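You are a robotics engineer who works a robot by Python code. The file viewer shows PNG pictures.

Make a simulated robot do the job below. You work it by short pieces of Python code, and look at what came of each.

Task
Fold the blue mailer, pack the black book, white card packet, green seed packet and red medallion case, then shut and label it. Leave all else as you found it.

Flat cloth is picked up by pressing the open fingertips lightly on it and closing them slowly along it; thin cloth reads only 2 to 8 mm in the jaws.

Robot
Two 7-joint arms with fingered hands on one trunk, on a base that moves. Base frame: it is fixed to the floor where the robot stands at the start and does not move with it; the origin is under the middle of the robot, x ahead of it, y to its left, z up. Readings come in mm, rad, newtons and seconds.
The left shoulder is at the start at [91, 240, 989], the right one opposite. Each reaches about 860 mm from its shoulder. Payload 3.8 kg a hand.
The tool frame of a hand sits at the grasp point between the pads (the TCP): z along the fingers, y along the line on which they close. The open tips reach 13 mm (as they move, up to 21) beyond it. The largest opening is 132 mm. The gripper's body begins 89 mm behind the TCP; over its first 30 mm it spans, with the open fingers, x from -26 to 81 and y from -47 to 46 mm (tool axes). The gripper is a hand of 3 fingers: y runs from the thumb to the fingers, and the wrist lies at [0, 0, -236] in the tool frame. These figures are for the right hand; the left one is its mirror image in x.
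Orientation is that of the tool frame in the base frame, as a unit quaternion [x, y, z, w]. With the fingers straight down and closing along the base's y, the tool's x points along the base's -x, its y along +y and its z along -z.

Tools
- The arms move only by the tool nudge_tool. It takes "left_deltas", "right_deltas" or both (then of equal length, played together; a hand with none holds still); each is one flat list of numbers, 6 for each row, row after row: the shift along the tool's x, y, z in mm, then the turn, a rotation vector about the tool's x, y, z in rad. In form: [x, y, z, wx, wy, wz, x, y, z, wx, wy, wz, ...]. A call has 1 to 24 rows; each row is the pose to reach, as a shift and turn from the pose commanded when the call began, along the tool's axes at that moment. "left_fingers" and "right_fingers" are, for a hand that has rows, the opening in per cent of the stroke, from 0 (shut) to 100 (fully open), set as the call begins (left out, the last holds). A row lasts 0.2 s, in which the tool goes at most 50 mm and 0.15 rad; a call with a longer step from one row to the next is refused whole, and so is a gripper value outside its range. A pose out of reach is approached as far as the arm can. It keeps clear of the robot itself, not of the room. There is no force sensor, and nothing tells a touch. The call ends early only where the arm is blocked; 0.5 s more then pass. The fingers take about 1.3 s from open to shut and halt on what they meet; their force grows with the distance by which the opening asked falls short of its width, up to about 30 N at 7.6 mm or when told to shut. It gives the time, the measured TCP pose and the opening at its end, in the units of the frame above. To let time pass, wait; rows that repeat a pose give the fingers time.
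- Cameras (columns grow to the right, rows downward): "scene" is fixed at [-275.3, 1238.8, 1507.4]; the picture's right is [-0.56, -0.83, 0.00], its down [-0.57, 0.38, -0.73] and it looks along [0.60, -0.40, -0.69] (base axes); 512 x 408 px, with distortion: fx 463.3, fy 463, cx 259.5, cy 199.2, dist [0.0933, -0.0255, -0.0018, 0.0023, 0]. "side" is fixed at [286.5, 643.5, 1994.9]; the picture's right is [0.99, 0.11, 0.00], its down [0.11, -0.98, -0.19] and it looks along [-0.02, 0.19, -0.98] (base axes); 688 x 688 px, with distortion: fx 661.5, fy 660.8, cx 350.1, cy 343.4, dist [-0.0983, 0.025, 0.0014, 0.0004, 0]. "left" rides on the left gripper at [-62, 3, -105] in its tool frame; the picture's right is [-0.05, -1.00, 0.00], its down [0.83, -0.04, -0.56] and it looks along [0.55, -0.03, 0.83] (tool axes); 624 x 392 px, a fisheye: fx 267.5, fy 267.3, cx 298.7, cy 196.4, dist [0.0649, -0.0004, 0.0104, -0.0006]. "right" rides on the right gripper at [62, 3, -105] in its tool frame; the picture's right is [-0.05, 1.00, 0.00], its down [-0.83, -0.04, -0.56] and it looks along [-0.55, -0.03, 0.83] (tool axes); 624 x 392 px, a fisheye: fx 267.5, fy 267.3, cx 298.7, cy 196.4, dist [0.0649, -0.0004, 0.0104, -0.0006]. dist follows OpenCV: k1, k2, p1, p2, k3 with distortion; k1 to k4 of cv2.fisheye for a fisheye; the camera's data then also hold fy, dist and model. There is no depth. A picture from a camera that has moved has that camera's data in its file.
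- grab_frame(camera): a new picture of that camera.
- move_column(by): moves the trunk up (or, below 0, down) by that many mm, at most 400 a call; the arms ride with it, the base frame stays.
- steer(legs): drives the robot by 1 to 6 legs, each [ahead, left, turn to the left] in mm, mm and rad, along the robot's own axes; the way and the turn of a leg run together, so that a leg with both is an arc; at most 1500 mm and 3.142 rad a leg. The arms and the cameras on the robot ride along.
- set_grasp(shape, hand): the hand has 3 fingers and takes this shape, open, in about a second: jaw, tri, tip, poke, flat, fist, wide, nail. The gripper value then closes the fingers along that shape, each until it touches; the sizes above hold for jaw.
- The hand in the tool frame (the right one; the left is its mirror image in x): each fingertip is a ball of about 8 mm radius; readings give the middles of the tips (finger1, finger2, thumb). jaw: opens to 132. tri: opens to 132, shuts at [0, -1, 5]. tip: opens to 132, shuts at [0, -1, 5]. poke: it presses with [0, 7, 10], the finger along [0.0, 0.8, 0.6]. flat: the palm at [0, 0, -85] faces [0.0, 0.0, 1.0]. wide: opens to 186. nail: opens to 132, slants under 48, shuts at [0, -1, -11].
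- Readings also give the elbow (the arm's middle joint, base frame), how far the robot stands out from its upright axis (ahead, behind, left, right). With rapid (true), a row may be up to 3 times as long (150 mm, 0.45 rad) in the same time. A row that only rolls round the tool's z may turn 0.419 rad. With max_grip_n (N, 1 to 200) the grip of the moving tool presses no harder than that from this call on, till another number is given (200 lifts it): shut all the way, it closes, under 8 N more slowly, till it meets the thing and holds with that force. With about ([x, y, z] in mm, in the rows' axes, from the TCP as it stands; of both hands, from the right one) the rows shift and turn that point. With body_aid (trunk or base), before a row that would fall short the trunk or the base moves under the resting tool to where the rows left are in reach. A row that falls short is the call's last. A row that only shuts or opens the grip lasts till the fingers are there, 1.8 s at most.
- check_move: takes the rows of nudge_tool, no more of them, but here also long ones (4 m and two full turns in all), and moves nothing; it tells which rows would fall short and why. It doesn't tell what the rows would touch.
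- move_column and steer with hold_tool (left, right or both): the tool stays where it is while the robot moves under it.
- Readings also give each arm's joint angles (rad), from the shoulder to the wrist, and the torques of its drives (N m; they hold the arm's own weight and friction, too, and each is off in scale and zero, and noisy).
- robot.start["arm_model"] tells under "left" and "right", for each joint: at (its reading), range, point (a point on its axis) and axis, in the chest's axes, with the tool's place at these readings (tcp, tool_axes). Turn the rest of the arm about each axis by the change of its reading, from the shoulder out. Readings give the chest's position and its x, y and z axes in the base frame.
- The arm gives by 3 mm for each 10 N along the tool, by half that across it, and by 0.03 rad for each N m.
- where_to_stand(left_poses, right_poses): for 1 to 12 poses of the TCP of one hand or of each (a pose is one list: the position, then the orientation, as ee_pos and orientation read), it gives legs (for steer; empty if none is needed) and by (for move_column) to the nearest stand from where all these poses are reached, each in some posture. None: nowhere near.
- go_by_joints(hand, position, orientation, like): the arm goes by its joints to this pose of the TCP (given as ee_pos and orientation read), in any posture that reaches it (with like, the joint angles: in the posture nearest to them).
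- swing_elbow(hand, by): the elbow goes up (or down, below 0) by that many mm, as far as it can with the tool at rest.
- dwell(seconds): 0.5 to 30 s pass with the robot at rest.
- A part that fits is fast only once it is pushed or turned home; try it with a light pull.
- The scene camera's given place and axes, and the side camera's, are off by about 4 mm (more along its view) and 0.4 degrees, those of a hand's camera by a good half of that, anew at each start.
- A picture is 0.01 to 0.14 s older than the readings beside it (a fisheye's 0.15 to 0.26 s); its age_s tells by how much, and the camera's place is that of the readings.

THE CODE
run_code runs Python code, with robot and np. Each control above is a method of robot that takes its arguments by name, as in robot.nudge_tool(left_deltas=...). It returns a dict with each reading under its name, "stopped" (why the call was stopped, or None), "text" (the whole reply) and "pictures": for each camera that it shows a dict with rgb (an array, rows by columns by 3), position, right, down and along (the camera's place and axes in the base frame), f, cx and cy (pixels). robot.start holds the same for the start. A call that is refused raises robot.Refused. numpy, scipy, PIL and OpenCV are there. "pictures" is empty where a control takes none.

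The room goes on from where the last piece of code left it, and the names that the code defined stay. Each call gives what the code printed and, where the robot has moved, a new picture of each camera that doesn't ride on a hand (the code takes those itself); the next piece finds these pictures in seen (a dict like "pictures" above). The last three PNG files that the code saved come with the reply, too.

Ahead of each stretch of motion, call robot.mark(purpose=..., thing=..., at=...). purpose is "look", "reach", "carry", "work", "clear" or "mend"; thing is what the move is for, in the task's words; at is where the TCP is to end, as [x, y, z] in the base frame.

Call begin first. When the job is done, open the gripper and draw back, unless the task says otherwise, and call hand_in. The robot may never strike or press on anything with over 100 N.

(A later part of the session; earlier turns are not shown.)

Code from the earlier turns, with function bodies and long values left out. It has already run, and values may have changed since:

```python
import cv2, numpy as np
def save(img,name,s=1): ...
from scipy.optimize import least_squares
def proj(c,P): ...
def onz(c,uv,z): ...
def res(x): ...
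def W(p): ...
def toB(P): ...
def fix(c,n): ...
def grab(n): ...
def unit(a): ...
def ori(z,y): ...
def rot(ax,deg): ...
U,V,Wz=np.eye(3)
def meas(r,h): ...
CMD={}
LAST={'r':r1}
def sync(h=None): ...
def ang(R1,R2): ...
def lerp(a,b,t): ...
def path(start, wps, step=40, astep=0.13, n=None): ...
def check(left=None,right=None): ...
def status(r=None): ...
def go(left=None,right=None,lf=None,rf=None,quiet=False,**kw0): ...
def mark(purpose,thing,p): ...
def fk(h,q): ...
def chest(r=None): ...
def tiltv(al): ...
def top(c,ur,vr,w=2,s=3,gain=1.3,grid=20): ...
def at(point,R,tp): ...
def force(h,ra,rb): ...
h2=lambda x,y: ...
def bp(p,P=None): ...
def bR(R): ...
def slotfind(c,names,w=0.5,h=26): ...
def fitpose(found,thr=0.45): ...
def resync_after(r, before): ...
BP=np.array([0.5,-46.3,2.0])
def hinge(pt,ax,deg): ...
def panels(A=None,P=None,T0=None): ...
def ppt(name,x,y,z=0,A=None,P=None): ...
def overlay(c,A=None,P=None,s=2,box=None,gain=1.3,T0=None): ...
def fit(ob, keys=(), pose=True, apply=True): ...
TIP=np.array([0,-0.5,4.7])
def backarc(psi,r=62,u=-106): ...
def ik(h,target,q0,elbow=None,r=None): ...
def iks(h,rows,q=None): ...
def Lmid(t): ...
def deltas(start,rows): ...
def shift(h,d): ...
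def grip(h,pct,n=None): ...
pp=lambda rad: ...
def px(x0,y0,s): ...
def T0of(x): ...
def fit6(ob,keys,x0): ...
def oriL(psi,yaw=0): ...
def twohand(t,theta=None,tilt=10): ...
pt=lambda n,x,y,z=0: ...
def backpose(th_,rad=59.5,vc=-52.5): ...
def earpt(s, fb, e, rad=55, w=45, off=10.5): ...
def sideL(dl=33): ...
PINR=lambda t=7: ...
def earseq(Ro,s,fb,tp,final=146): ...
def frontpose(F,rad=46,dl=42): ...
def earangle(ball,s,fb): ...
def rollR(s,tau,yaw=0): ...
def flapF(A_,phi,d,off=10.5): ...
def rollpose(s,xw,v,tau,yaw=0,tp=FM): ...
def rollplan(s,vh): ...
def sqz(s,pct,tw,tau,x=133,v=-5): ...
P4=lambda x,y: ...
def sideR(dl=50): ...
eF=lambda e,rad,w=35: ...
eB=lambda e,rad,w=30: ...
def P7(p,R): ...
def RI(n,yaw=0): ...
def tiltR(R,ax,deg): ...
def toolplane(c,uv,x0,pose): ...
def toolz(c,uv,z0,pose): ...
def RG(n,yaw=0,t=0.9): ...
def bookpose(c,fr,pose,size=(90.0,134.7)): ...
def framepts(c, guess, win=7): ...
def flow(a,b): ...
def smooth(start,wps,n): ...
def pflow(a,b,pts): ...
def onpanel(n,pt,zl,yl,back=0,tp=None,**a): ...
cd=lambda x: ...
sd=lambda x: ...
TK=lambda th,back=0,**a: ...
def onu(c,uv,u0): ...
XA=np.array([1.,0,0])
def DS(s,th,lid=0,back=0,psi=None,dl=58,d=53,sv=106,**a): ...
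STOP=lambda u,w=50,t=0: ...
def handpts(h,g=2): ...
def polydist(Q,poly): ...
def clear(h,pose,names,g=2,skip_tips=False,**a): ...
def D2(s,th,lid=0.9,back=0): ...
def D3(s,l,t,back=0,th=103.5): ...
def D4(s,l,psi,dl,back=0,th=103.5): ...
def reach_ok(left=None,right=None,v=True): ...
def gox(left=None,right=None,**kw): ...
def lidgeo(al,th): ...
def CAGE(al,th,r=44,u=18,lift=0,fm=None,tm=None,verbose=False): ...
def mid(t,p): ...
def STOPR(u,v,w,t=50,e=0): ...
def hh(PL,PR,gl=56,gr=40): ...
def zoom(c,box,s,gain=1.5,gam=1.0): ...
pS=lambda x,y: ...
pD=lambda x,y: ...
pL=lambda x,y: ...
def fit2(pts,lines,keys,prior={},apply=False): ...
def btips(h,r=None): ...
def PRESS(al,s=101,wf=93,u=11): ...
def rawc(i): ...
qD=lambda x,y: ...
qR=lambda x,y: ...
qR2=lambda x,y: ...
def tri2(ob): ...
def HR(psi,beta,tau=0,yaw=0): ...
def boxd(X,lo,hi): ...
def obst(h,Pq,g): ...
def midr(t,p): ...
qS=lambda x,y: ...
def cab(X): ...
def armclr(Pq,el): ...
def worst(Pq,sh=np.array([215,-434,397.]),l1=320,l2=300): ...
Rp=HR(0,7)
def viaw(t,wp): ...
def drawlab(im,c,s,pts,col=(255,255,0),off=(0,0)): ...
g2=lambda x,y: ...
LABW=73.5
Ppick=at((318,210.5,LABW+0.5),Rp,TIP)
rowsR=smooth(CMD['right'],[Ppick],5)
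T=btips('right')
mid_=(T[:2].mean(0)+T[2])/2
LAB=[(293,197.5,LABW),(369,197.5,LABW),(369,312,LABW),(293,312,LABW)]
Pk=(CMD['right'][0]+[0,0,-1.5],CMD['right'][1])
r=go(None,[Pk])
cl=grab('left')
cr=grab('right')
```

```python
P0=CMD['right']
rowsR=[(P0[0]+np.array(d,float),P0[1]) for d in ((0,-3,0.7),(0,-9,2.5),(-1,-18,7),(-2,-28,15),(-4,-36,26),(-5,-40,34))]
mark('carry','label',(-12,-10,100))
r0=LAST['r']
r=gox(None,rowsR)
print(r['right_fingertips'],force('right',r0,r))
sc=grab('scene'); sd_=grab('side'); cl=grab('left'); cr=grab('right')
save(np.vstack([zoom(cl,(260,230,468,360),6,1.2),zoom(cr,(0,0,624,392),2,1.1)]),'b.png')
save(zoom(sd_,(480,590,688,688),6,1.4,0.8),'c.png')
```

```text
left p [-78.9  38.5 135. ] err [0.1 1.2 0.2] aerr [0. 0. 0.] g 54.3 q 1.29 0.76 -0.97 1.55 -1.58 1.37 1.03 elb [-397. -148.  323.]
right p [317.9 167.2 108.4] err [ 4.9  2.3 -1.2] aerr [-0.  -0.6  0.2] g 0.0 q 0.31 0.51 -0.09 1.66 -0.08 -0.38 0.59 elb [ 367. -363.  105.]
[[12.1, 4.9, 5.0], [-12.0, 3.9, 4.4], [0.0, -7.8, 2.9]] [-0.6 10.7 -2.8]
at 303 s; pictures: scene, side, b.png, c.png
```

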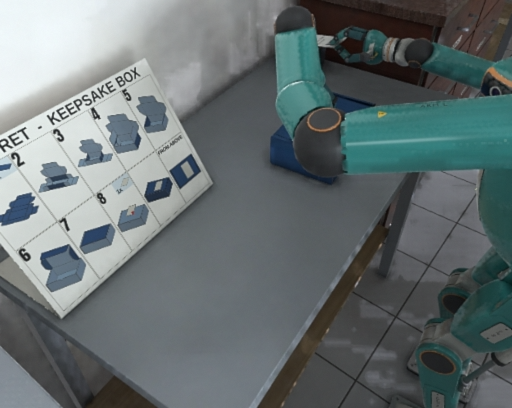

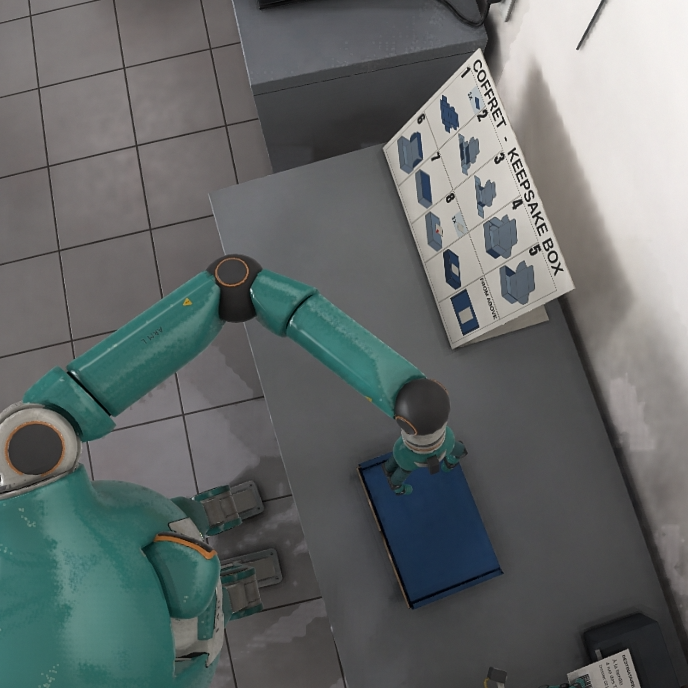

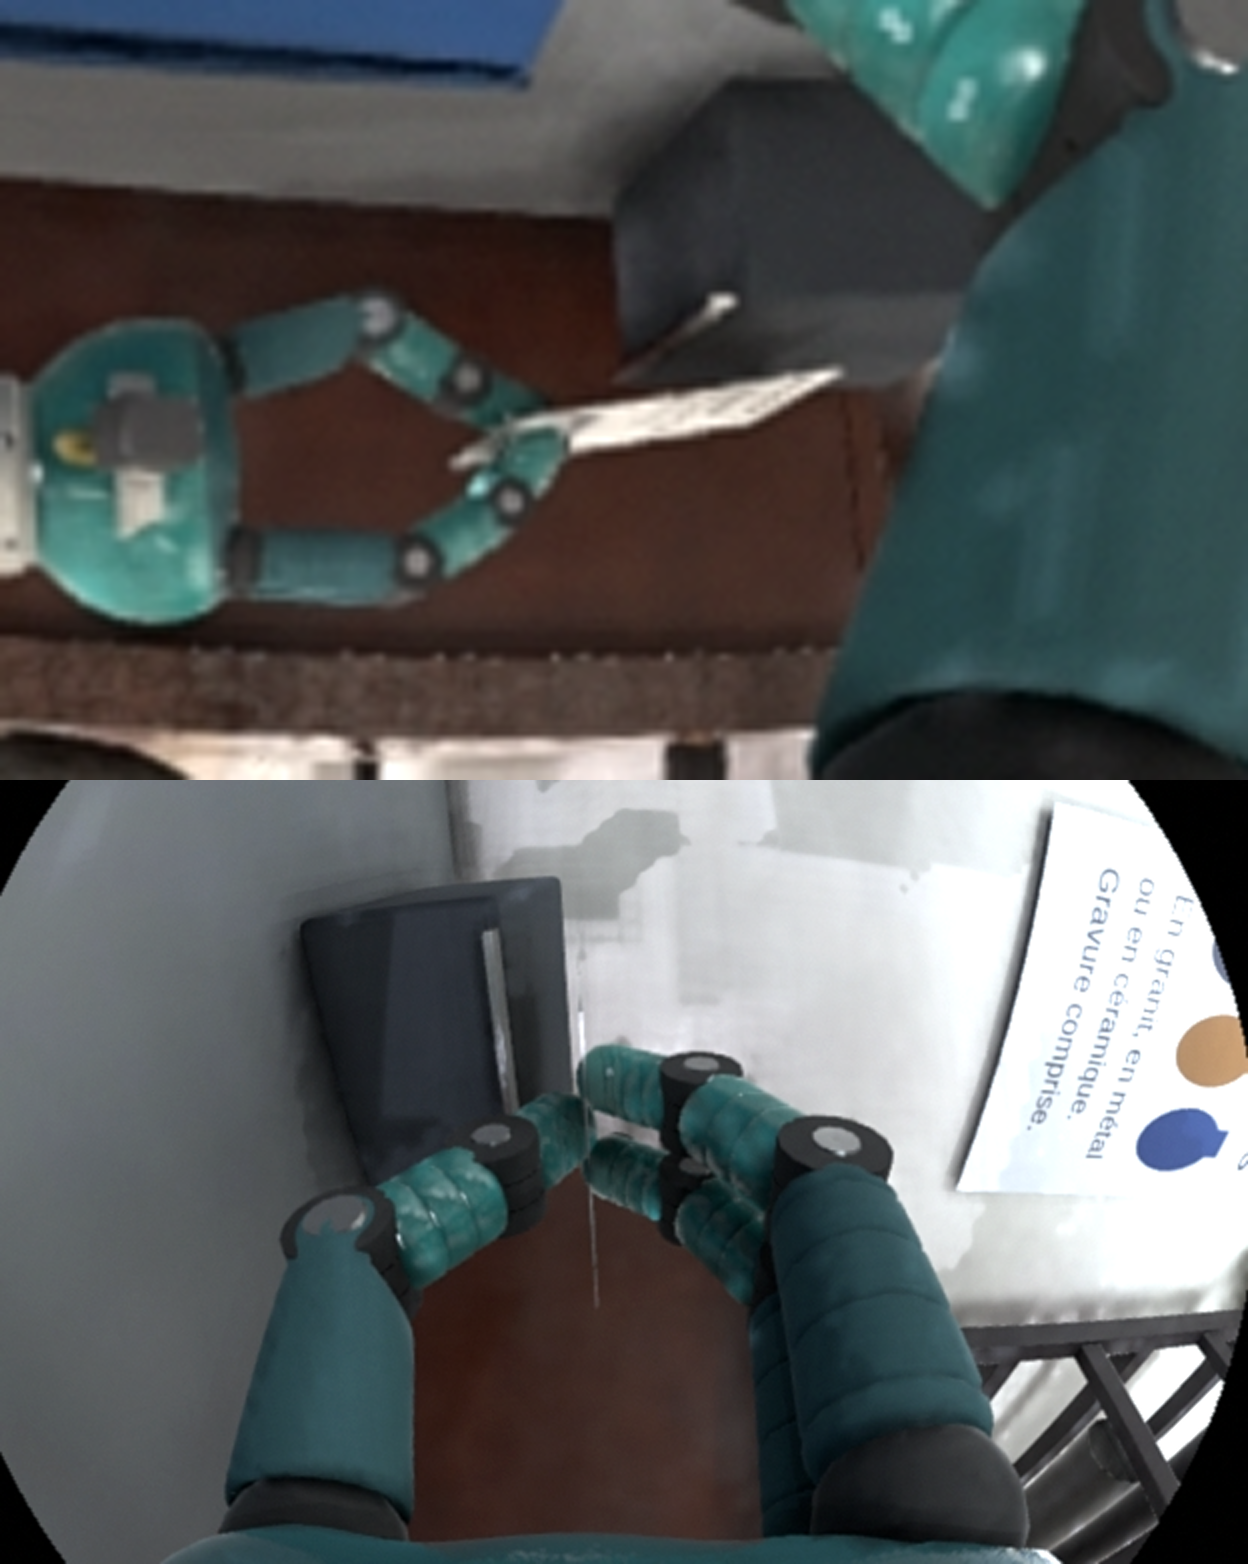

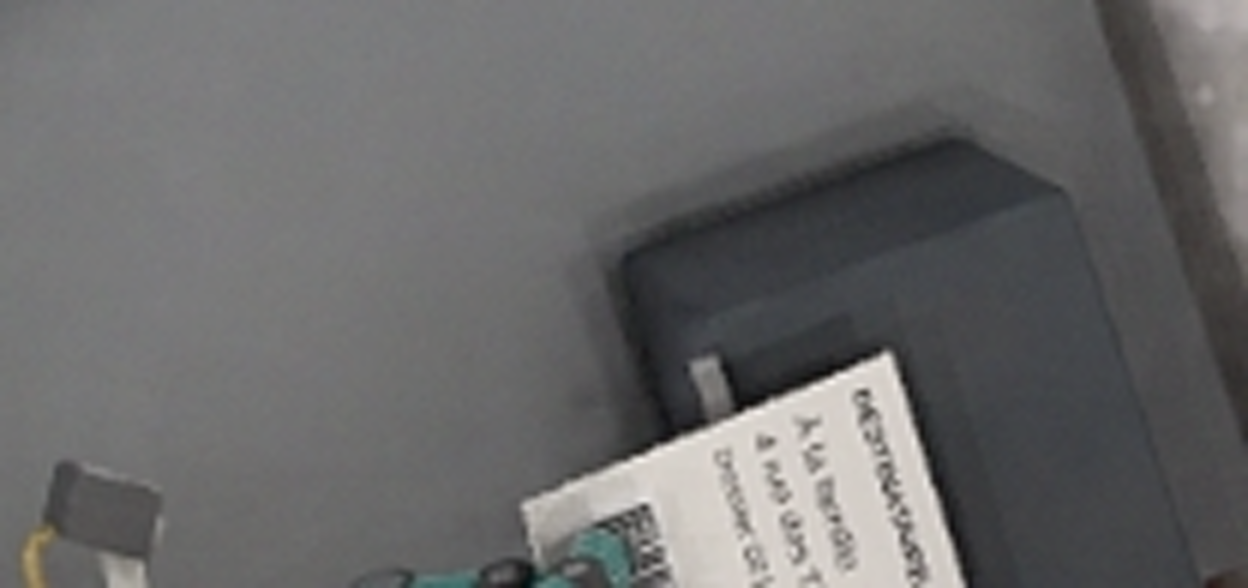

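```python
qD=lambda x,y:np.array([480+(x+.5)/6-.5,590+(y+.5)/6-.5]); qL=lambda x,y:np.array([260+(x+.5)/6-.5,230+(y+.5)/6-.5])
pm,Rm=meas(LAST['r'],'right')
def labpts(x,p,R):  # x: offset across, offset along, yaw, pitch in the tool frame
    Rl=rot(XA,x[3])@rot(np.array([0,1.,0]),x[2]); c=np.array([[38,0,0],[-38,0,0],[-38,0,115],[38,0,115.]])+[x[0],0,x[1]]
    return (c@Rl.T+[0,-1.5,4])@R.T+p   # near-left, near-right, far-right, far-left
ob=[(sd_,qD(520,503),0),(sd_,qD(890,350),3),(cl,qL(845,372),3),(cl,qL(750,425),2),(cl,qL(450,467),1),(cr,h2(597,1308-780),1)]
def f(x):
    X=labpts(x,pm,Rm); return np.concatenate([(proj(c,W(X[i]))[0]-uv)*np.linalg.norm(W(X[i])-c['position'])/c['f'] for c,uv,i in ob])
s=least_squares(f,[-8,-13,0,2]); LX=s.x; print(LX,np.round(s.fun,1)); print(labpts(LX,pm,Rm))
save(zoom(sd_,(345,420,520,620),6,2.0,0.8),'a.png')
save(np.vstack([zoom(cl,(0,0,624,392),2,1.2),overlay(cl,s=2,gain=1.2)]),'b.png')
```

```text
[ -6.4 -15.6  -2.2   1.7] [-2.3  0.1 -0.2  2.9  3.2 -1.6  1.8 -0.3 -1.1 -0.1  0.5  0.1]
[[285.8 156.7 108.3]
 [361.7 154.  109.5]
 [366.  267.6  92. ]
 [290.1 270.3  90.9]]
at 303 s; pictures: a.png, b.png
```

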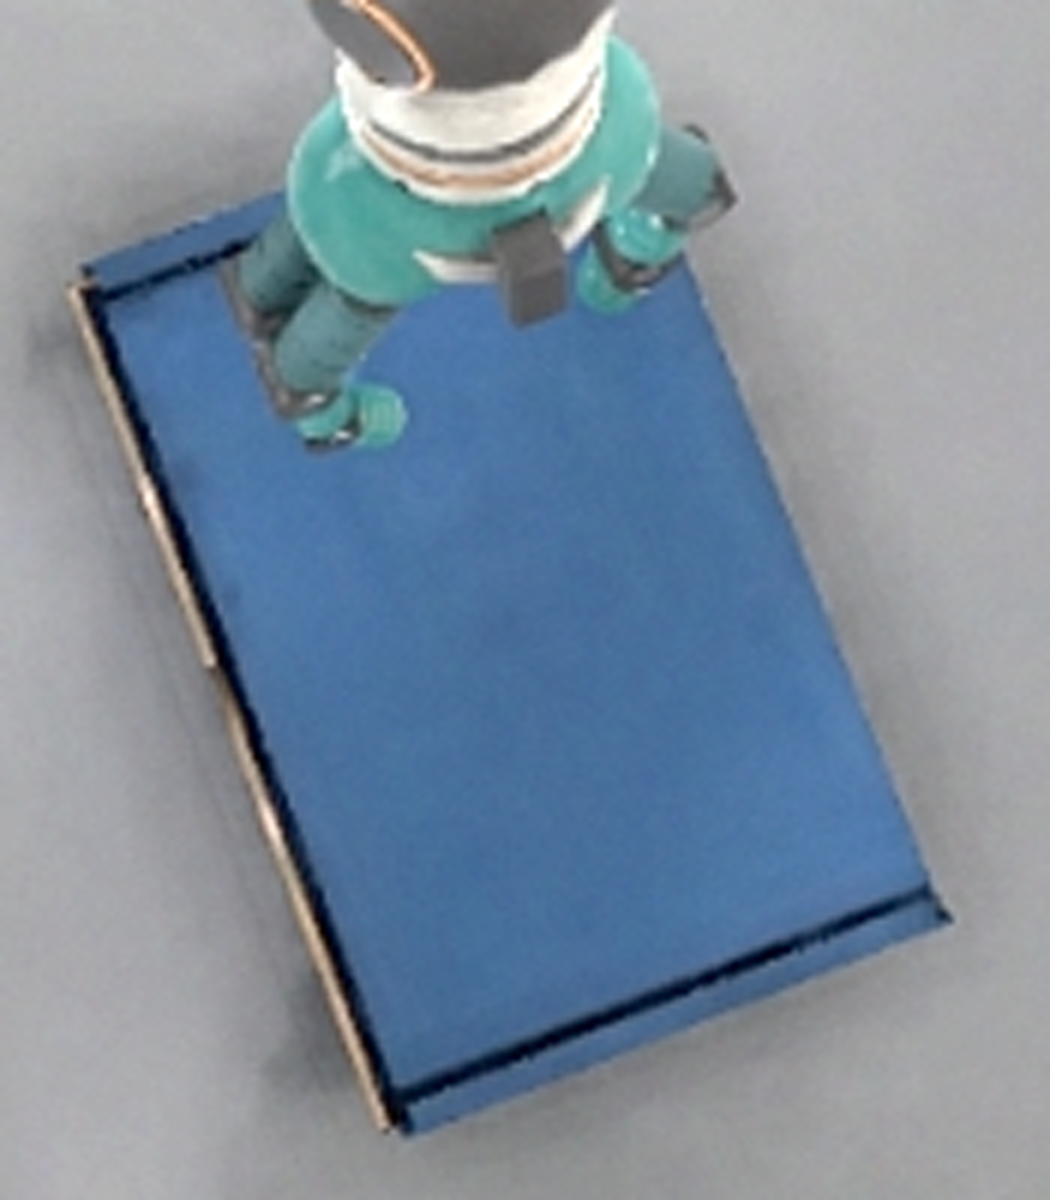

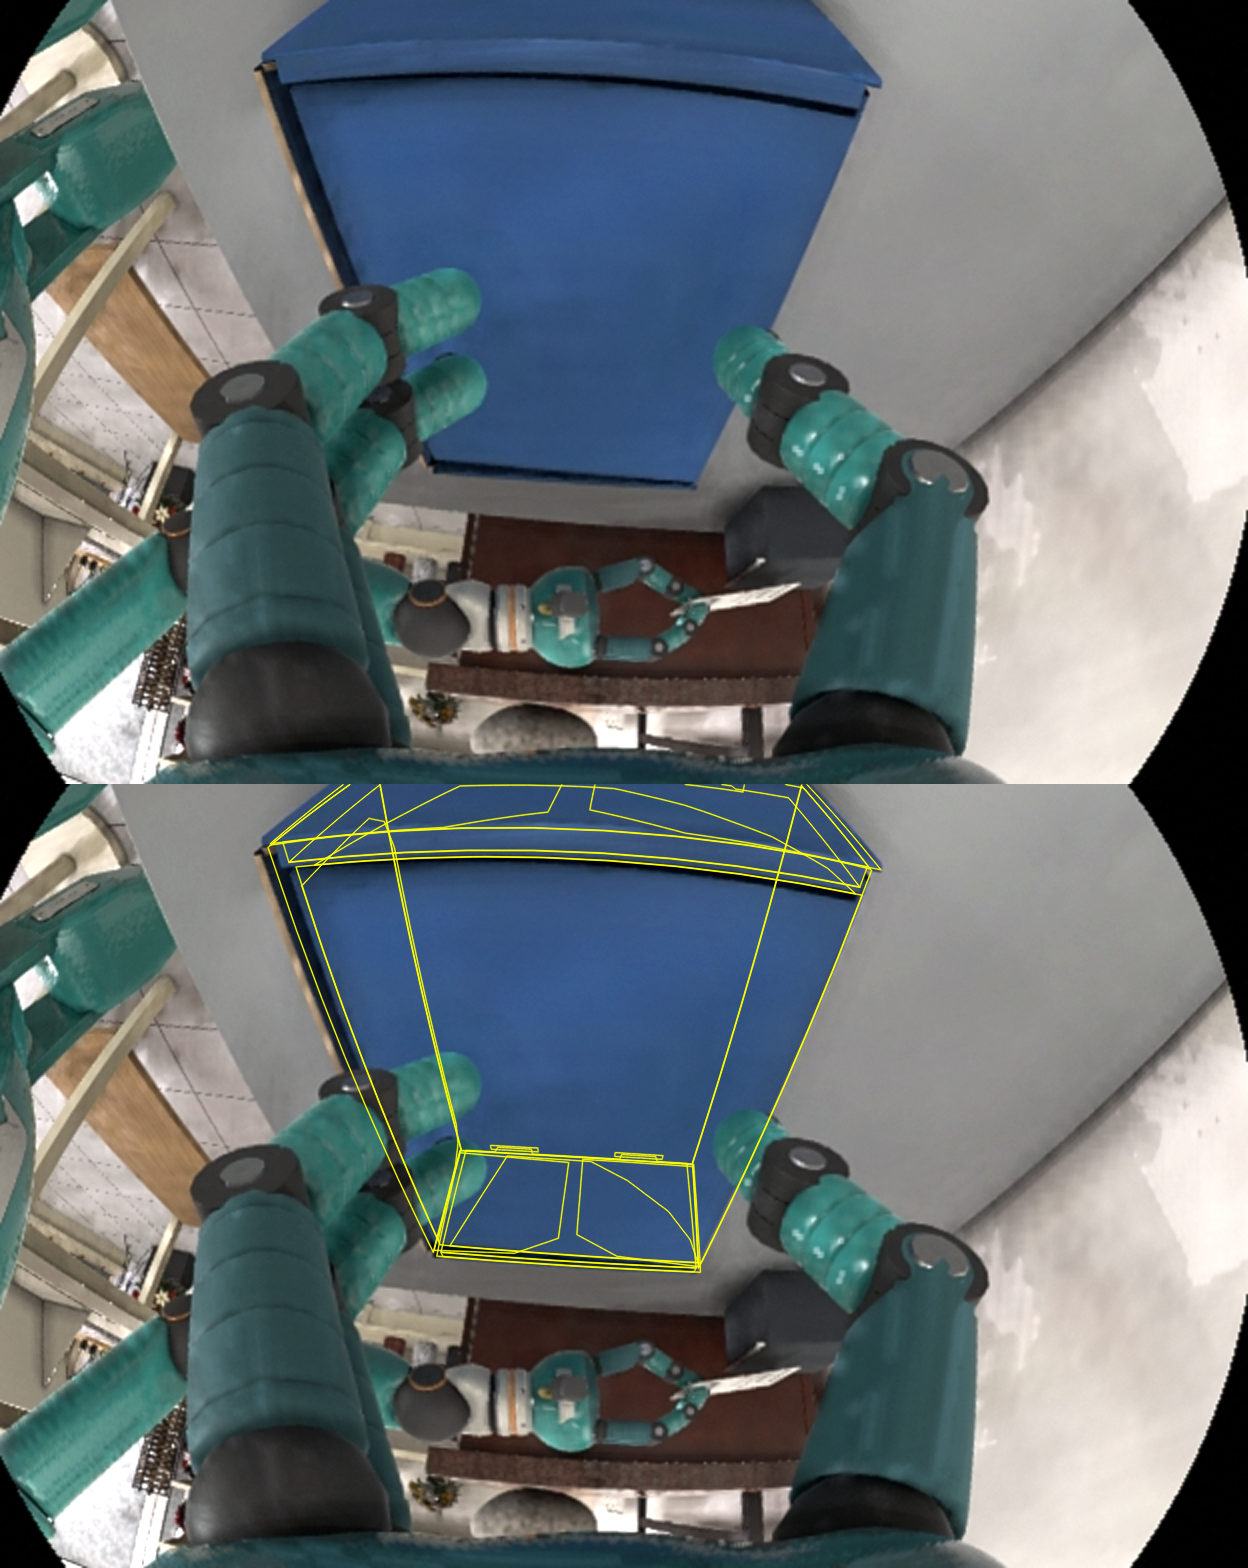

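```python
pD=lambda x,y:np.array([345+(x+.5)/6-.5,420+(y+.5)/6-.5])
for nm,o in {'FL':[(sd_,pD(108,305)),(cl,h2(295,90))],'FR':[(sd_,pD(400,1090)),(cl,h2(437,459))],'BR':[(sd_,pD(925,882)),(cl,h2(693,481))]}.items(): print(nm,*tri2(o))
print('BL',toB(onz(cl,h2(856,116),802+79.2)))
pts=[(sd_,pD(108,305),'lid',(-113,313,-1.2),.7),(sd_,pD(400,1090),'lid',(113,313,-1.2),.7),(sd_,pD(925,882),'lid',(113,156,-1.2),.7),
     (cl,h2(295,90),'lid',(-113,313,-1.2),1),(cl,h2(856,116),'lid',(-113,156,-1.2),1),(cl,h2(437,459),'lid',(113,313,-1.2),.7),(cl,h2(693,481),'lid',(113,156,-1.2),.7),
     (sd_,pD(950,920),'oR',(202,80,-1.2),.5),(cl,h2(881,85),'oL',(-202,80,-1.2),.7),(cl,h2(262,57),'oL',(-202,-80,-1.2),.7),(sd_,pD(408,1136),'oR',(202,-80,-1.2),.5)]
A,P=fit2(pts,[],['lid','Bk'],prior={'Bk':(90,.3)},apply=True)
pn=panels(); LC=(pn['lid'][0]@[0,234.5,-1.2,1])[:3]; print('alpha',180-A['Bk']-A['lid'],'lid centre',LC, (pn['lid'][0]@[0,312,-1.2,1])[:3])
# chart, step 8 and the view from above
best=None
for i in (199,215-1,210,41):
    pass
save(zoom(rawc(199),(500,20,624,230),5,1.0),'a.png')
save(zoom(rawc(213),(400,150,500,340),6,1.1),'b.png')
```

```text
FL [-111.2  -52.    79.6] [ 0.7  0.5 -0.5 -0.5]
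FR [112.5 -40.   76.7] [-0.7  0.   0.7  0.2]
BR [103.2 112.1  80.8] [-1.4  0.9  1.8  0.1]
BL [-119.5  100.4   79.2]
pose [-2.6 29.8  3.4] {'lid': 90.4, 'Bk': 90.9} res [-1.5  1.2 -1.2  1.9  1.3  1.4 -1.4 -2.   1.6 -0.2 -0.3  0.1  2.8 -0.1  0.1  0.5 -0.3 -0.2  1.2  0.1 -0.7  0.7  0.3]
alpha -1.2861687430427935 lid centre [-2.6 30.1 77.5] [  1.9 -47.3  75.7]
at 303 s; pictures: a.png, b.png
```

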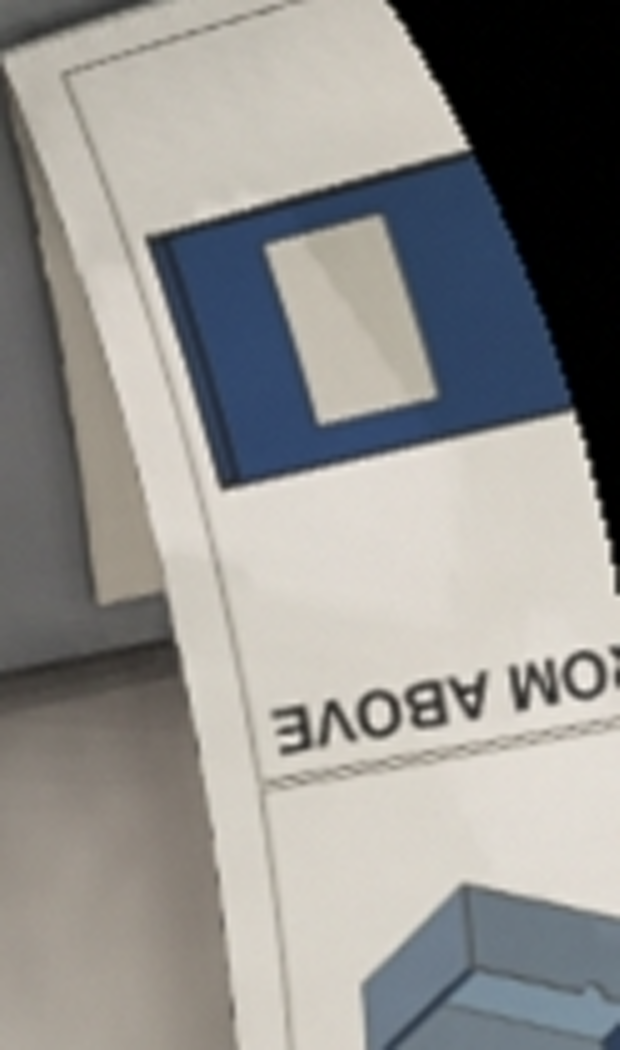

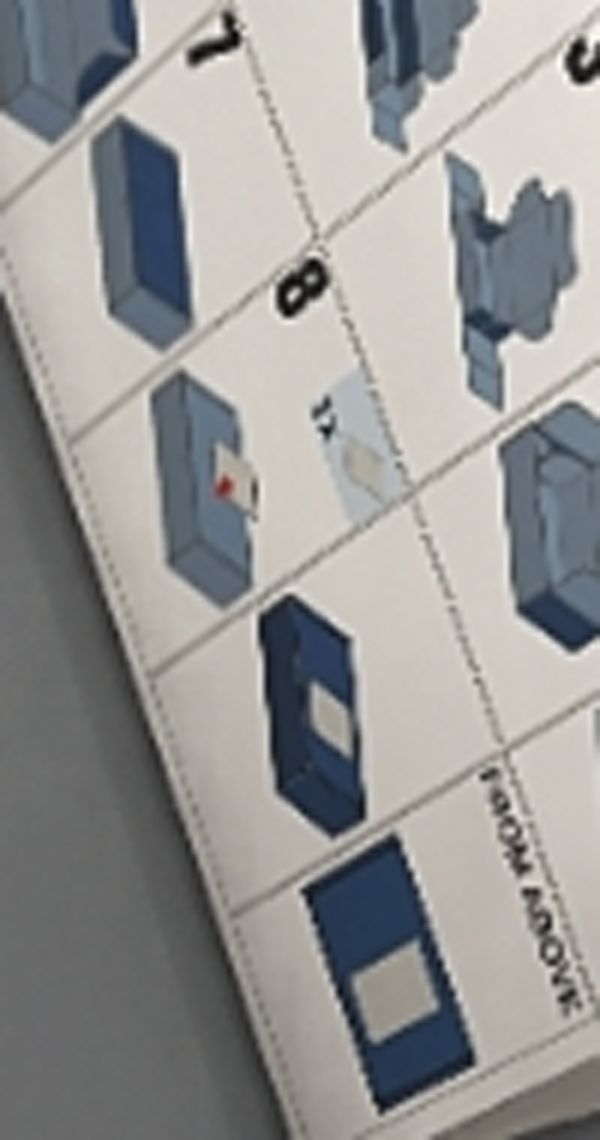

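```python
YAW=BP[2]; Rb=rot(Wz,YAW)
FE=np.array([LC[0],LC[1],0])+Rb@np.array([0,57.5,0])+[0,0,79.3]
PIN=np.array([0,-1.5,4.])
def PLACE(tau,beta,up=0,L=100.5,du=-8,dv=0,yaw=0):
    R=rot(Wz,YAW+yaw)@HR(0,beta)
    return at(FE+Rb@np.array([du,dv-L*cd(tau),L*sd(tau)+up]),R,PIN)
P1=PLACE(39.7,38,up=12,yaw=1)
P0=CMD['right']
def midr(t,p): return (np.array(p,float),lerp(P0,P1,t)[1])
rowsR=smooth(P0,[midr(0.35,(215,105,160)),midr(0.85,(70,28,178)),P1],15)
LF=np.array([-12,1.5,5.])
def LPRESS(u,v,w,t=22,tp=None):  # centre of the lower left fingertip, in box axes about the lid centre
    R=Rb@rot(V,-t)@ori((0,0,-1),(0,-1,0)); return at(np.r_[LC[:2],0]+Rb@np.array([u,v,w]),R,LF if tp is None else tp)
Lw=LPRESS(-78,50,118,t=26)
rowsL=smooth(CMD['left'],[Lw],8); rowsL+=[rowsL[-1]]*7
def labclr(PL,PR,gl):
    X=labpts(LX,*PR); G=np.array([X[0]+(X[1]-X[0])*a+(X[3]-X[0])*b for a in np.linspace(0,1,12) for b in np.linspace(0,1,16)])
    H=handpts('left',gl); Xh=H[:,:3]@PL[1].T+PL[0]; Gb=(G-np.r_[BP[:2],0])@Rb
    return round((np.linalg.norm(Xh[:,None]-G[None],axis=2)-H[:,3][:,None]).min()),round(boxd(Gb,(-127,-86,0),(127,81,79.3)).min())
prev=P0; q=LAST['r']['right_joint angles']
for a,b in zip(rowsL,rowsR):
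    q,e,el=ik('right',b,q)
    print(np.round(b[0]),np.round(b[0]-236*b[1][:,2]),round(np.linalg.norm(b[0]-prev[0])),round(ang(b[1],prev[1]),3),'hh',hh(a,b,2,2),'lab',labclr(a,b,2),'box',obst('right',b,2)['box'],obst('left',a,2)['box'],'cab',worst(b),np.round(el),' '.join('%.2f'%x for x in q)); prev=b
t=reach_ok(rowsL+[LPRESS(-5,47,95)]*3,rowsR+[PLACE(25,41),PLACE(11.5,44),PLACE(11.5,44,dv=-25,up=3)])
for be in (40,44,48): print(be,obst('right',PLACE(11.5,be),2),obst('right',PLACE(11.5,be),12),hh(LPRESS(-5,47,90),PLACE(11.5,be),2,12))
```

```text
[309. 163. 111.] [310. -71. 142.] 5 0.007 hh 283 lab (356, 165) box 111 38 cab 33 [ 366. -363.  103.] 0.31 0.51 -0.10 1.69 -0.09 -0.42 0.61
[298. 156. 117.] [299. -78. 153.] 15 0.023 hh 270 lab (340, 154) box 104 37 cab 42 [ 369. -365.  104.] 0.30 0.52 -0.12 1.75 -0.09 -0.49 0.62
[279. 144. 127.] [281. -88. 172.] 24 0.037 hh 252 lab (316, 137) box 95 35 cab 58 [ 373. -365.  106.] 0.30 0.54 -0.16 1.85 -0.08 -0.61 0.64
[254. 129. 140.] [ 258. -100.  195.] 31 0.047 hh 231 lab (286, 119) box 92 34 cab 78 [ 377. -361.  109.] 0.31 0.56 -0.21 1.95 -0.07 -0.76 0.66
[229. 113. 153.] [ 234. -113.  219.] 33 0.05 hh 212 lab (257, 103) box 96 33 cab 97 [ 379. -352.  114.] 0.34 0.57 -0.26 2.05 -0.06 -0.92 0.68
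[203.  98. 161.] [ 209. -124.  239.] 31 0.05 hh 193 lab (229, 85) box 86 32 cab 111 [ 377. -340.  118.] 0.38 0.58 -0.32 2.13 -0.05 -1.07 0.70
[175.  84. 165.] [ 182. -135.  254.] 32 0.053 hh 175 lab (200, 67) box 69 31 cab 118 [ 371. -325.  120.] 0.43 0.57 -0.38 2.18 -0.05 -1.22 0.73
[147.  69. 168.] [ 156. -145.  269.] 32 0.053 hh 157 lab (172, 55) box 61 30 cab 118 [ 360. -308.  123.] 0.49 0.54 -0.45 2.23 -0.05 -1.35 0.76
[119.  54. 172.] [ 129. -154.  283.] 32 0.053 hh 142 lab (143, 47) box 63 30 cab 112 [ 345. -288.  126.] 0.55 0.51 -0.52 2.26 -0.05 -1.49 0.78
[ 91.  39. 175.] [ 102. -163.  297.] 32 0.053 hh 131 lab (114, 39) box 70 30 cab 97 [ 327. -269.  131.] 0.62 0.47 -0.58 2.27 -0.04 -1.62 0.81
[ 61.  26. 175.] [  74. -169.  307.] 32 0.048 hh 106 lab (83, 34) box 73 30 cab 89 [ 305. -251.  135.] 0.69 0.41 -0.64 2.26 -0.04 -1.72 0.85
[ 32.  18. 169.] [  46. -173.  306.] 31 0.03 hh 78 lab (53, 25) box 68 30 cab 91 [ 283. -240.  137.] 0.73 0.35 -0.71 2.22 -0.06 -1.77 0.89
[  9.  12. 164.] [  23. -176.  305.] 24 0.024 hh 57 lab (32, 18) box 64 30 cab 101 [ 265. -233.  139.] 0.77 0.31 -0.76 2.18 -0.06 -1.81 0.92
[ -5.   9. 160.] [   9. -177.  305.] 15 0.015 hh 45 lab (21, 13) box 62 30 cab 109 [ 254. -228.  141.] 0.79 0.28 -0.79 2.16 -0.07 -1.82 0.94
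[ -9.   8. 159.] [   5. -178.  304.] 5 0.005 hh 42 lab (19, 12) box 61 30 cab 111 [ 252. -226.  143.] 0.80 0.28 -0.80 2.15 -0.06 -1.83 0.96
every row is in reach
left fingertips at the last pose, as now bent (base frame): [[434.0, 586.0, 898.0], [444.0, 566.0, 906.0], [503.0, 608.0, 903.0]]
right fingertips at the last pose, as now bent (base frame): [[363.0, 563.0, 904.0], [372.0, 541.0, 904.0], [359.0, 547.0, 896.0]]
40 {'box': 5, 'holder': 340, 'label': 344, 'table': 87} {'box': 1, 'holder': 339, 'label': 343, 'table': 83} 21
44 {'box': 5, 'holder': 340, 'label': 344, 'table': 87} {'box': 2, 'holder': 338, 'label': 342, 'table': 83} 18
48 {'box': 6, 'holder': 340, 'label': 343, 'table': 87} {'box': 2, 'holder': 338, 'label': 342, 'table': 84} 16
at 303 s; pictures: scene, side
```

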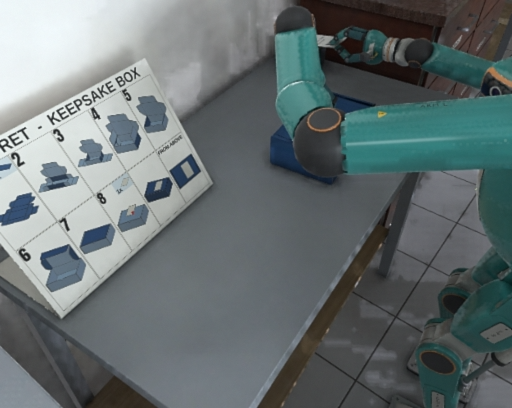

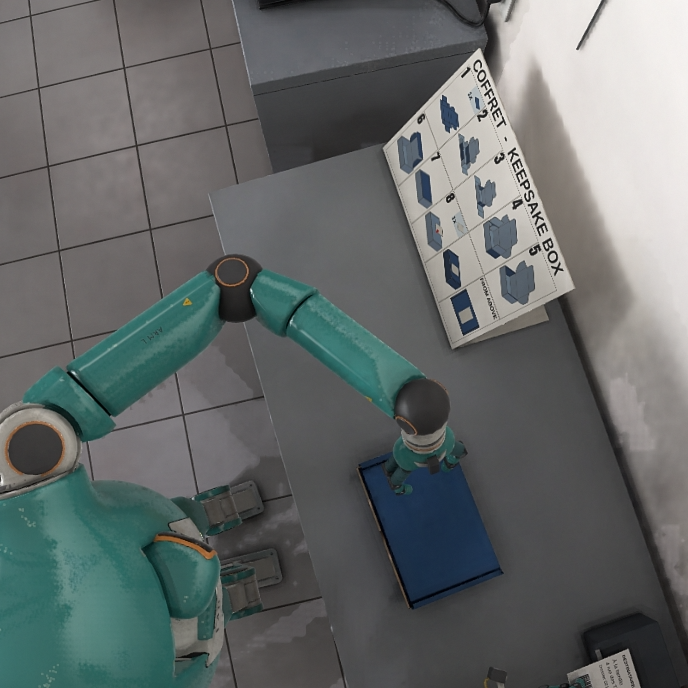

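```python
mark('carry','label',P1[0])
r=gox(rowsL,rowsR,lf=0)
print(r['right_fingertips'],r['left_fingertips'])
sc=grab('scene'); sd_=grab('side'); cl=grab('left'); cr=grab('right')
pm,Rm=meas(r,'right'); X=labpts(LX,pm,Rm); print(X)
TG=[np.r_[LC[:2],0]+Rb@np.array([a,b,79.3]) for a,b in ((-38,-57.5),(38,-57.5),(38,57.5),(-38,57.5))]
bx=(345,420,520,620)
save(drawlab(drawlab(zoom(sd_,bx,6,1.3,0.8),sd_,6,X,off=bx[:2]),sd_,6,TG,(255,0,0),off=bx[:2]),'a.png')
save(np.vstack([drawlab(drawlab(zoom(c,(0,0,624,392),2,1.0),c,2,X),c,2,TG,(255,0,0)) for c in (cl,cr)]),'b.png')
```

```text
left p [-73.5  79.7 127.8] err [1.5 2.2 0. ] aerr [-0.1  0.3 -0.1] g 0.0 q 1.29 0.70 -0.96 1.36 -1.56 1.32 0.88 elb [-383. -147.  319.]
right p [ -5.3   8.8 156.5] err [ 4.   1.2 -2.6] aerr [ 0.3 -0.2  0.2] g 0.0 q 0.59 0.04 -0.62 2.14 -0.29 -1.75 0.61 elb [ 198. -289.   97.]
[[12.1, 4.5, 4.5], [-12.0, 3.9, 4.4], [0.0, -7.8, 2.9]] [[-11.5, 3.5, 4.5], [11.8, 2.9, 5.2], [0.3, -2.3, 2.6]]
[[-36.7  -2.5 161.9]
 [ 39.2   1.2 164. ]
 [ 36.9  90.1  91. ]
 [-39.   86.3  88.9]]
at 307 s; pictures: scene, side, a.png, b.png
```

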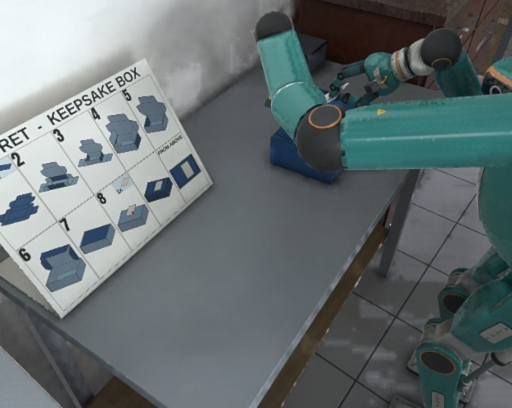

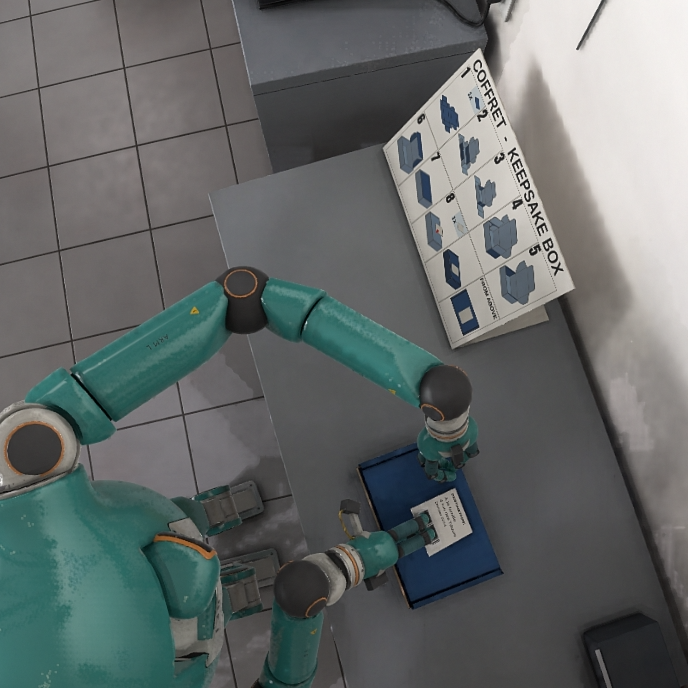

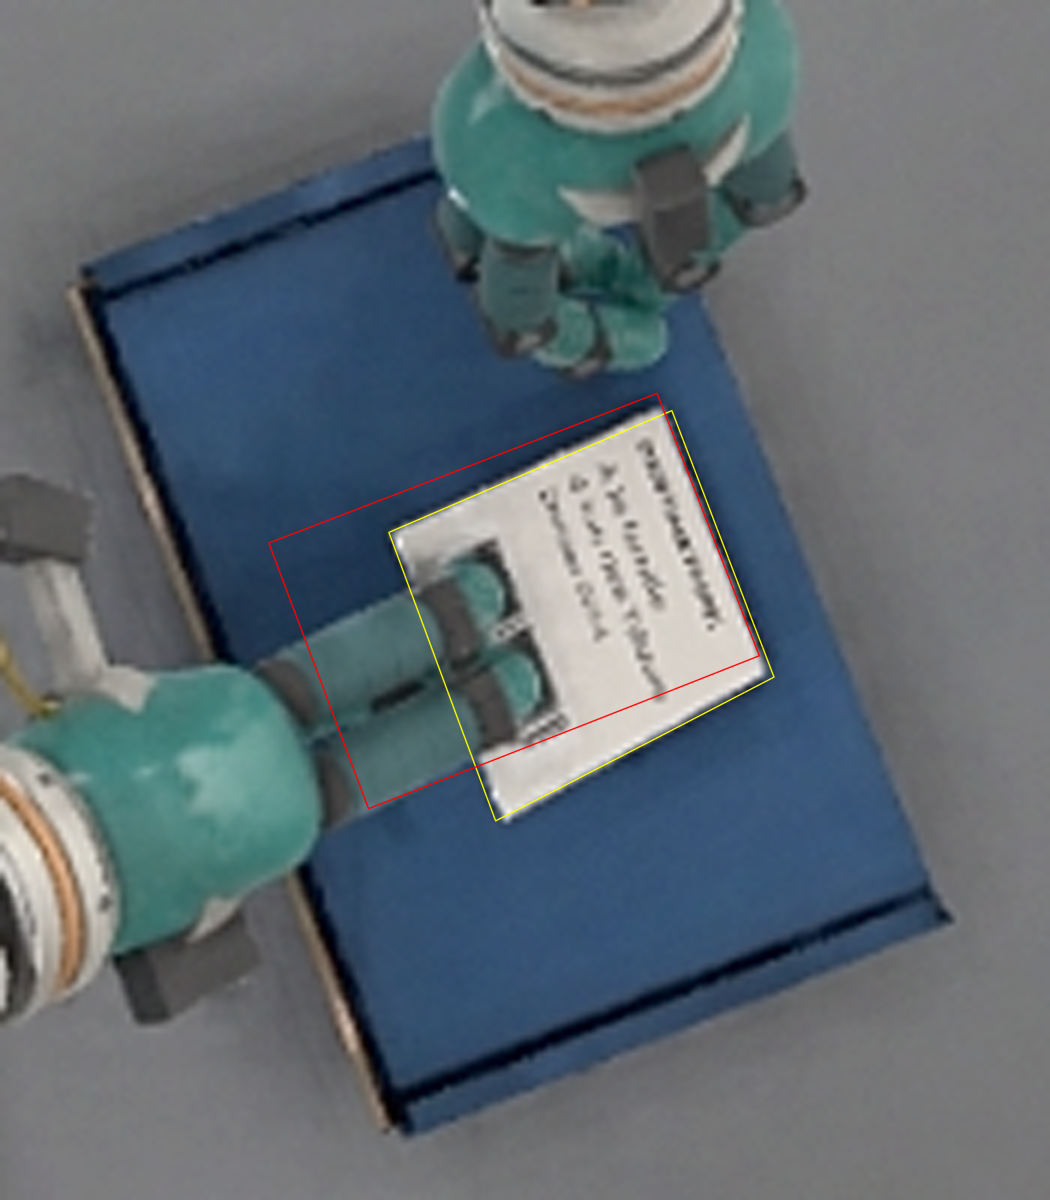

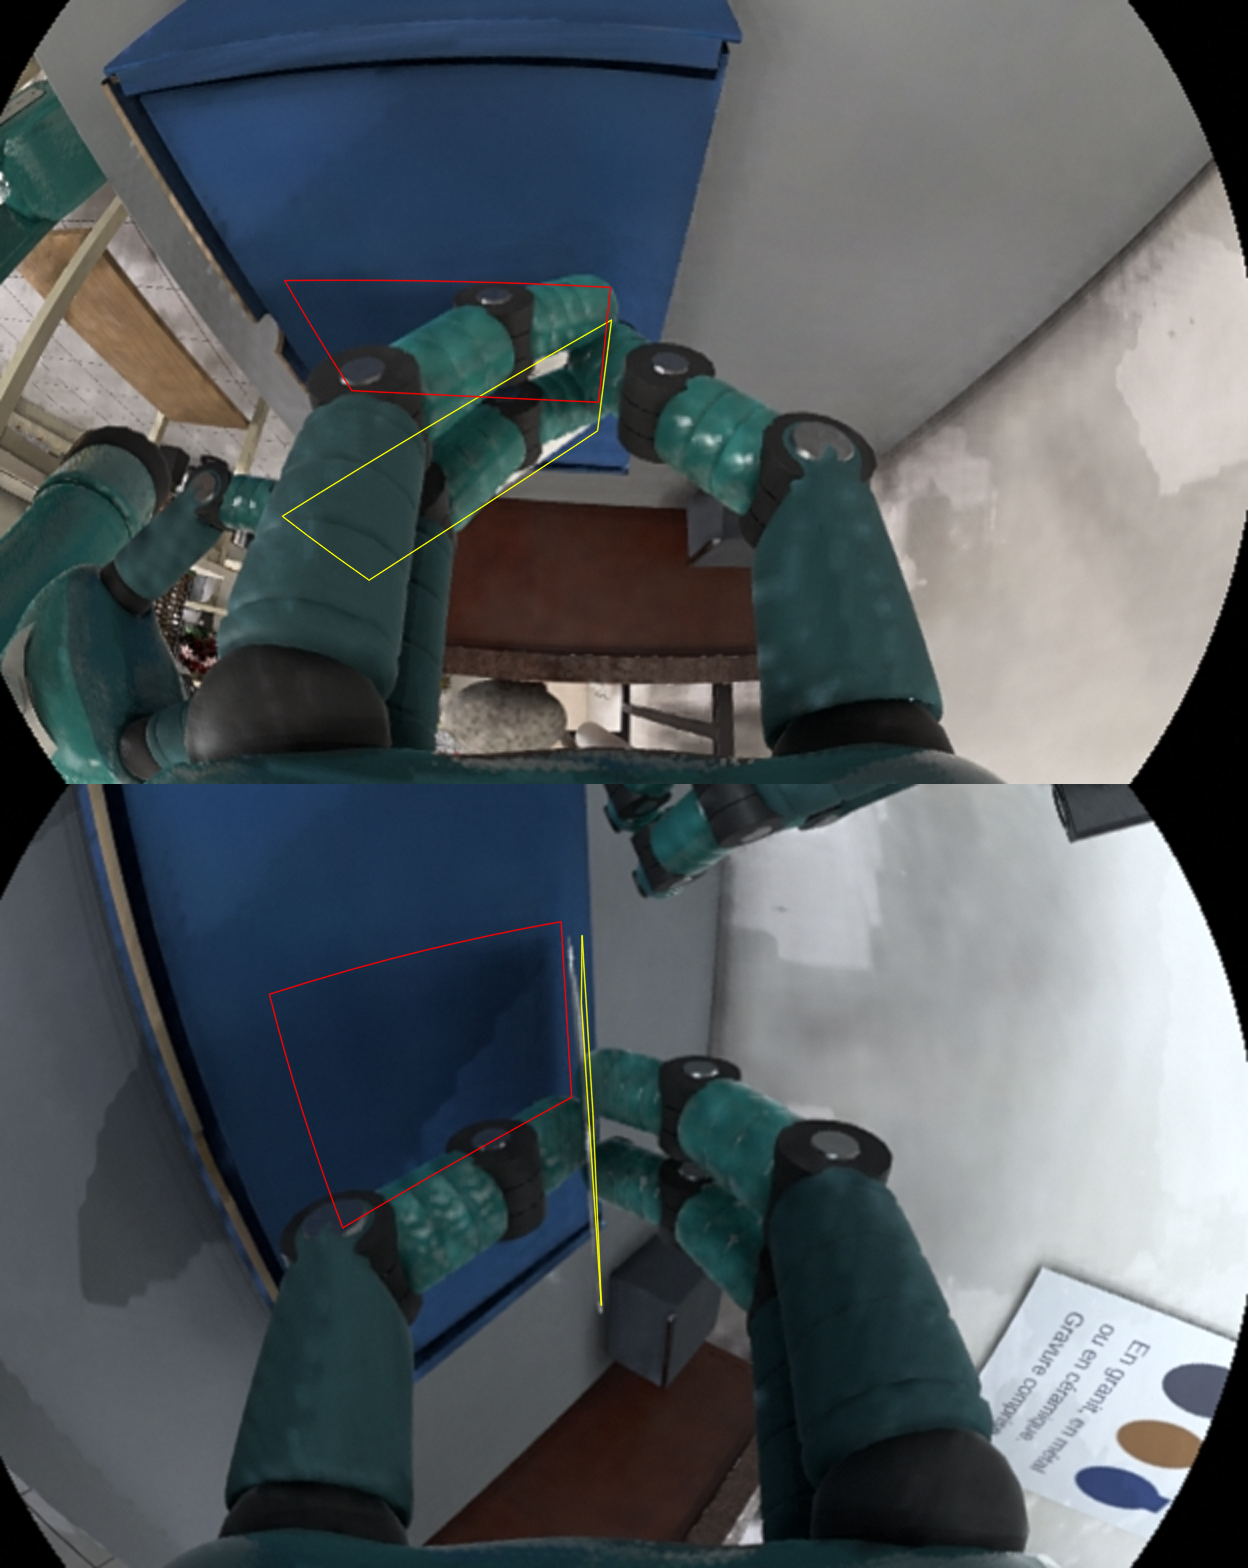

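```python
kw=dict(du=-12.3,yaw=1)
seq=[(39.7,38,7),(39.5,38,2.5),(37,38.3,1.5),(32.5,39,1.5),(27.5,39.6,1.5),(22.5,40.3,1.5),(18,41,1.5),(14.5,41.6,1.5),(12.5,42,1.5),(11.8,42,1.5)]
rowsR=[PLACE(t,b,up=u_,dv=-0.5-0.1*i,**kw) for i,(t,b,u_) in enumerate(seq)]
rowsR+=[rowsR[-1]]*2
Lh=LPRESS(-10,45,101,t=22)
rowsL=[CMD['left']]*4+smooth(CMD['left'],[LPRESS(-30,47,112,t=23),Lh],8)
for a,b in zip(rowsL,rowsR): print(np.round(b[0],1),np.round(a[0]),hh(a,b,2,2),obst('right',b,2)['box'])
mark('carry','label',rowsR[-1][0])
r=gox(rowsL,rowsR,max_grip_n=6)
print(r['right_fingertips'],r['left_fingertips']); print(btips('right')); print(btips('left'))
sc=grab('scene'); sd_=grab('side'); cl=grab('left'); cr=grab('right')
save(drawlab(zoom(sd_,bx,6,1.3,0.8),sd_,6,TG,(255,0,0),off=bx[:2]),'a.png')
save(np.vstack([drawlab(zoom(c,(0,0,624,392),2,1.0),c,2,TG,(255,0,0)) for c in (cl,cr)]),'b.png')
```

```text
[-13.6   6.9 154.1] [-75.  77. 128.] 38 56
[-13.5   6.5 149.4] [-75.  77. 128.] 38 51
[-13.4   3.7 144.9] [-75.  77. 128.] 40 47
[-13.1  -0.8 138.5] [-75.  77. 128.] 43 41
[-12.8  -5.2 130.9] [-72.  77. 127.] 44 33
[-12.6  -9.  123. ] [-62.  77. 126.] 40 25
[-12.5 -11.8 115.6] [-51.  77. 125.] 36 18
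[-12.4 -13.5 109.7] [-39.  77. 123.] 34 12
[-12.3 -14.4 106.3] [-28.  77. 121.] 32 9
[-12.3 -14.8 105.1] [-17.  77. 116.] 30 7
[-12.3 -14.8 105.1] [ -9.  77. 112.] 25 7
[-12.3 -14.8 105.1] [ -6.  76. 110.] 24 7
left p [ -5.8  76.  111. ] err [ 0.3 -0.5  0.9] aerr [ 0.  -0.  -0.3] g 0.0 q 1.37 0.52 -1.04 1.25 -1.64 1.32 0.98 elb [-318. -126.  320.]
right p [ -8.2 -14.1 101.4] err [ 4.1  0.7 -3.7] aerr [ 0.3 -0.5 -0.2] g 0.0 q 0.48 0.07 -0.69 2.12 -0.31 -1.70 0.67 elb [ 206. -319.   84.]
[[12.2, 4.8, 4.3], [-11.6, 5.3, 4.7], [0.2, -11.0, 5.8]] [[-12.3, 5.5, 4.4], [11.9, 3.8, 5.0], [0.4, -3.0, 2.5]]
[[-20.8  -8.6 102. ]
 [  2.9  -6.2 102.3]
 [ -8.  -17.   89.3]]
[[-15.3  70.  102.3]
 [  7.3  72.9 110.8]
 [ -4.7  79.  108.8]]
at 310 s; pictures: scene, side, a.png, b.png
```

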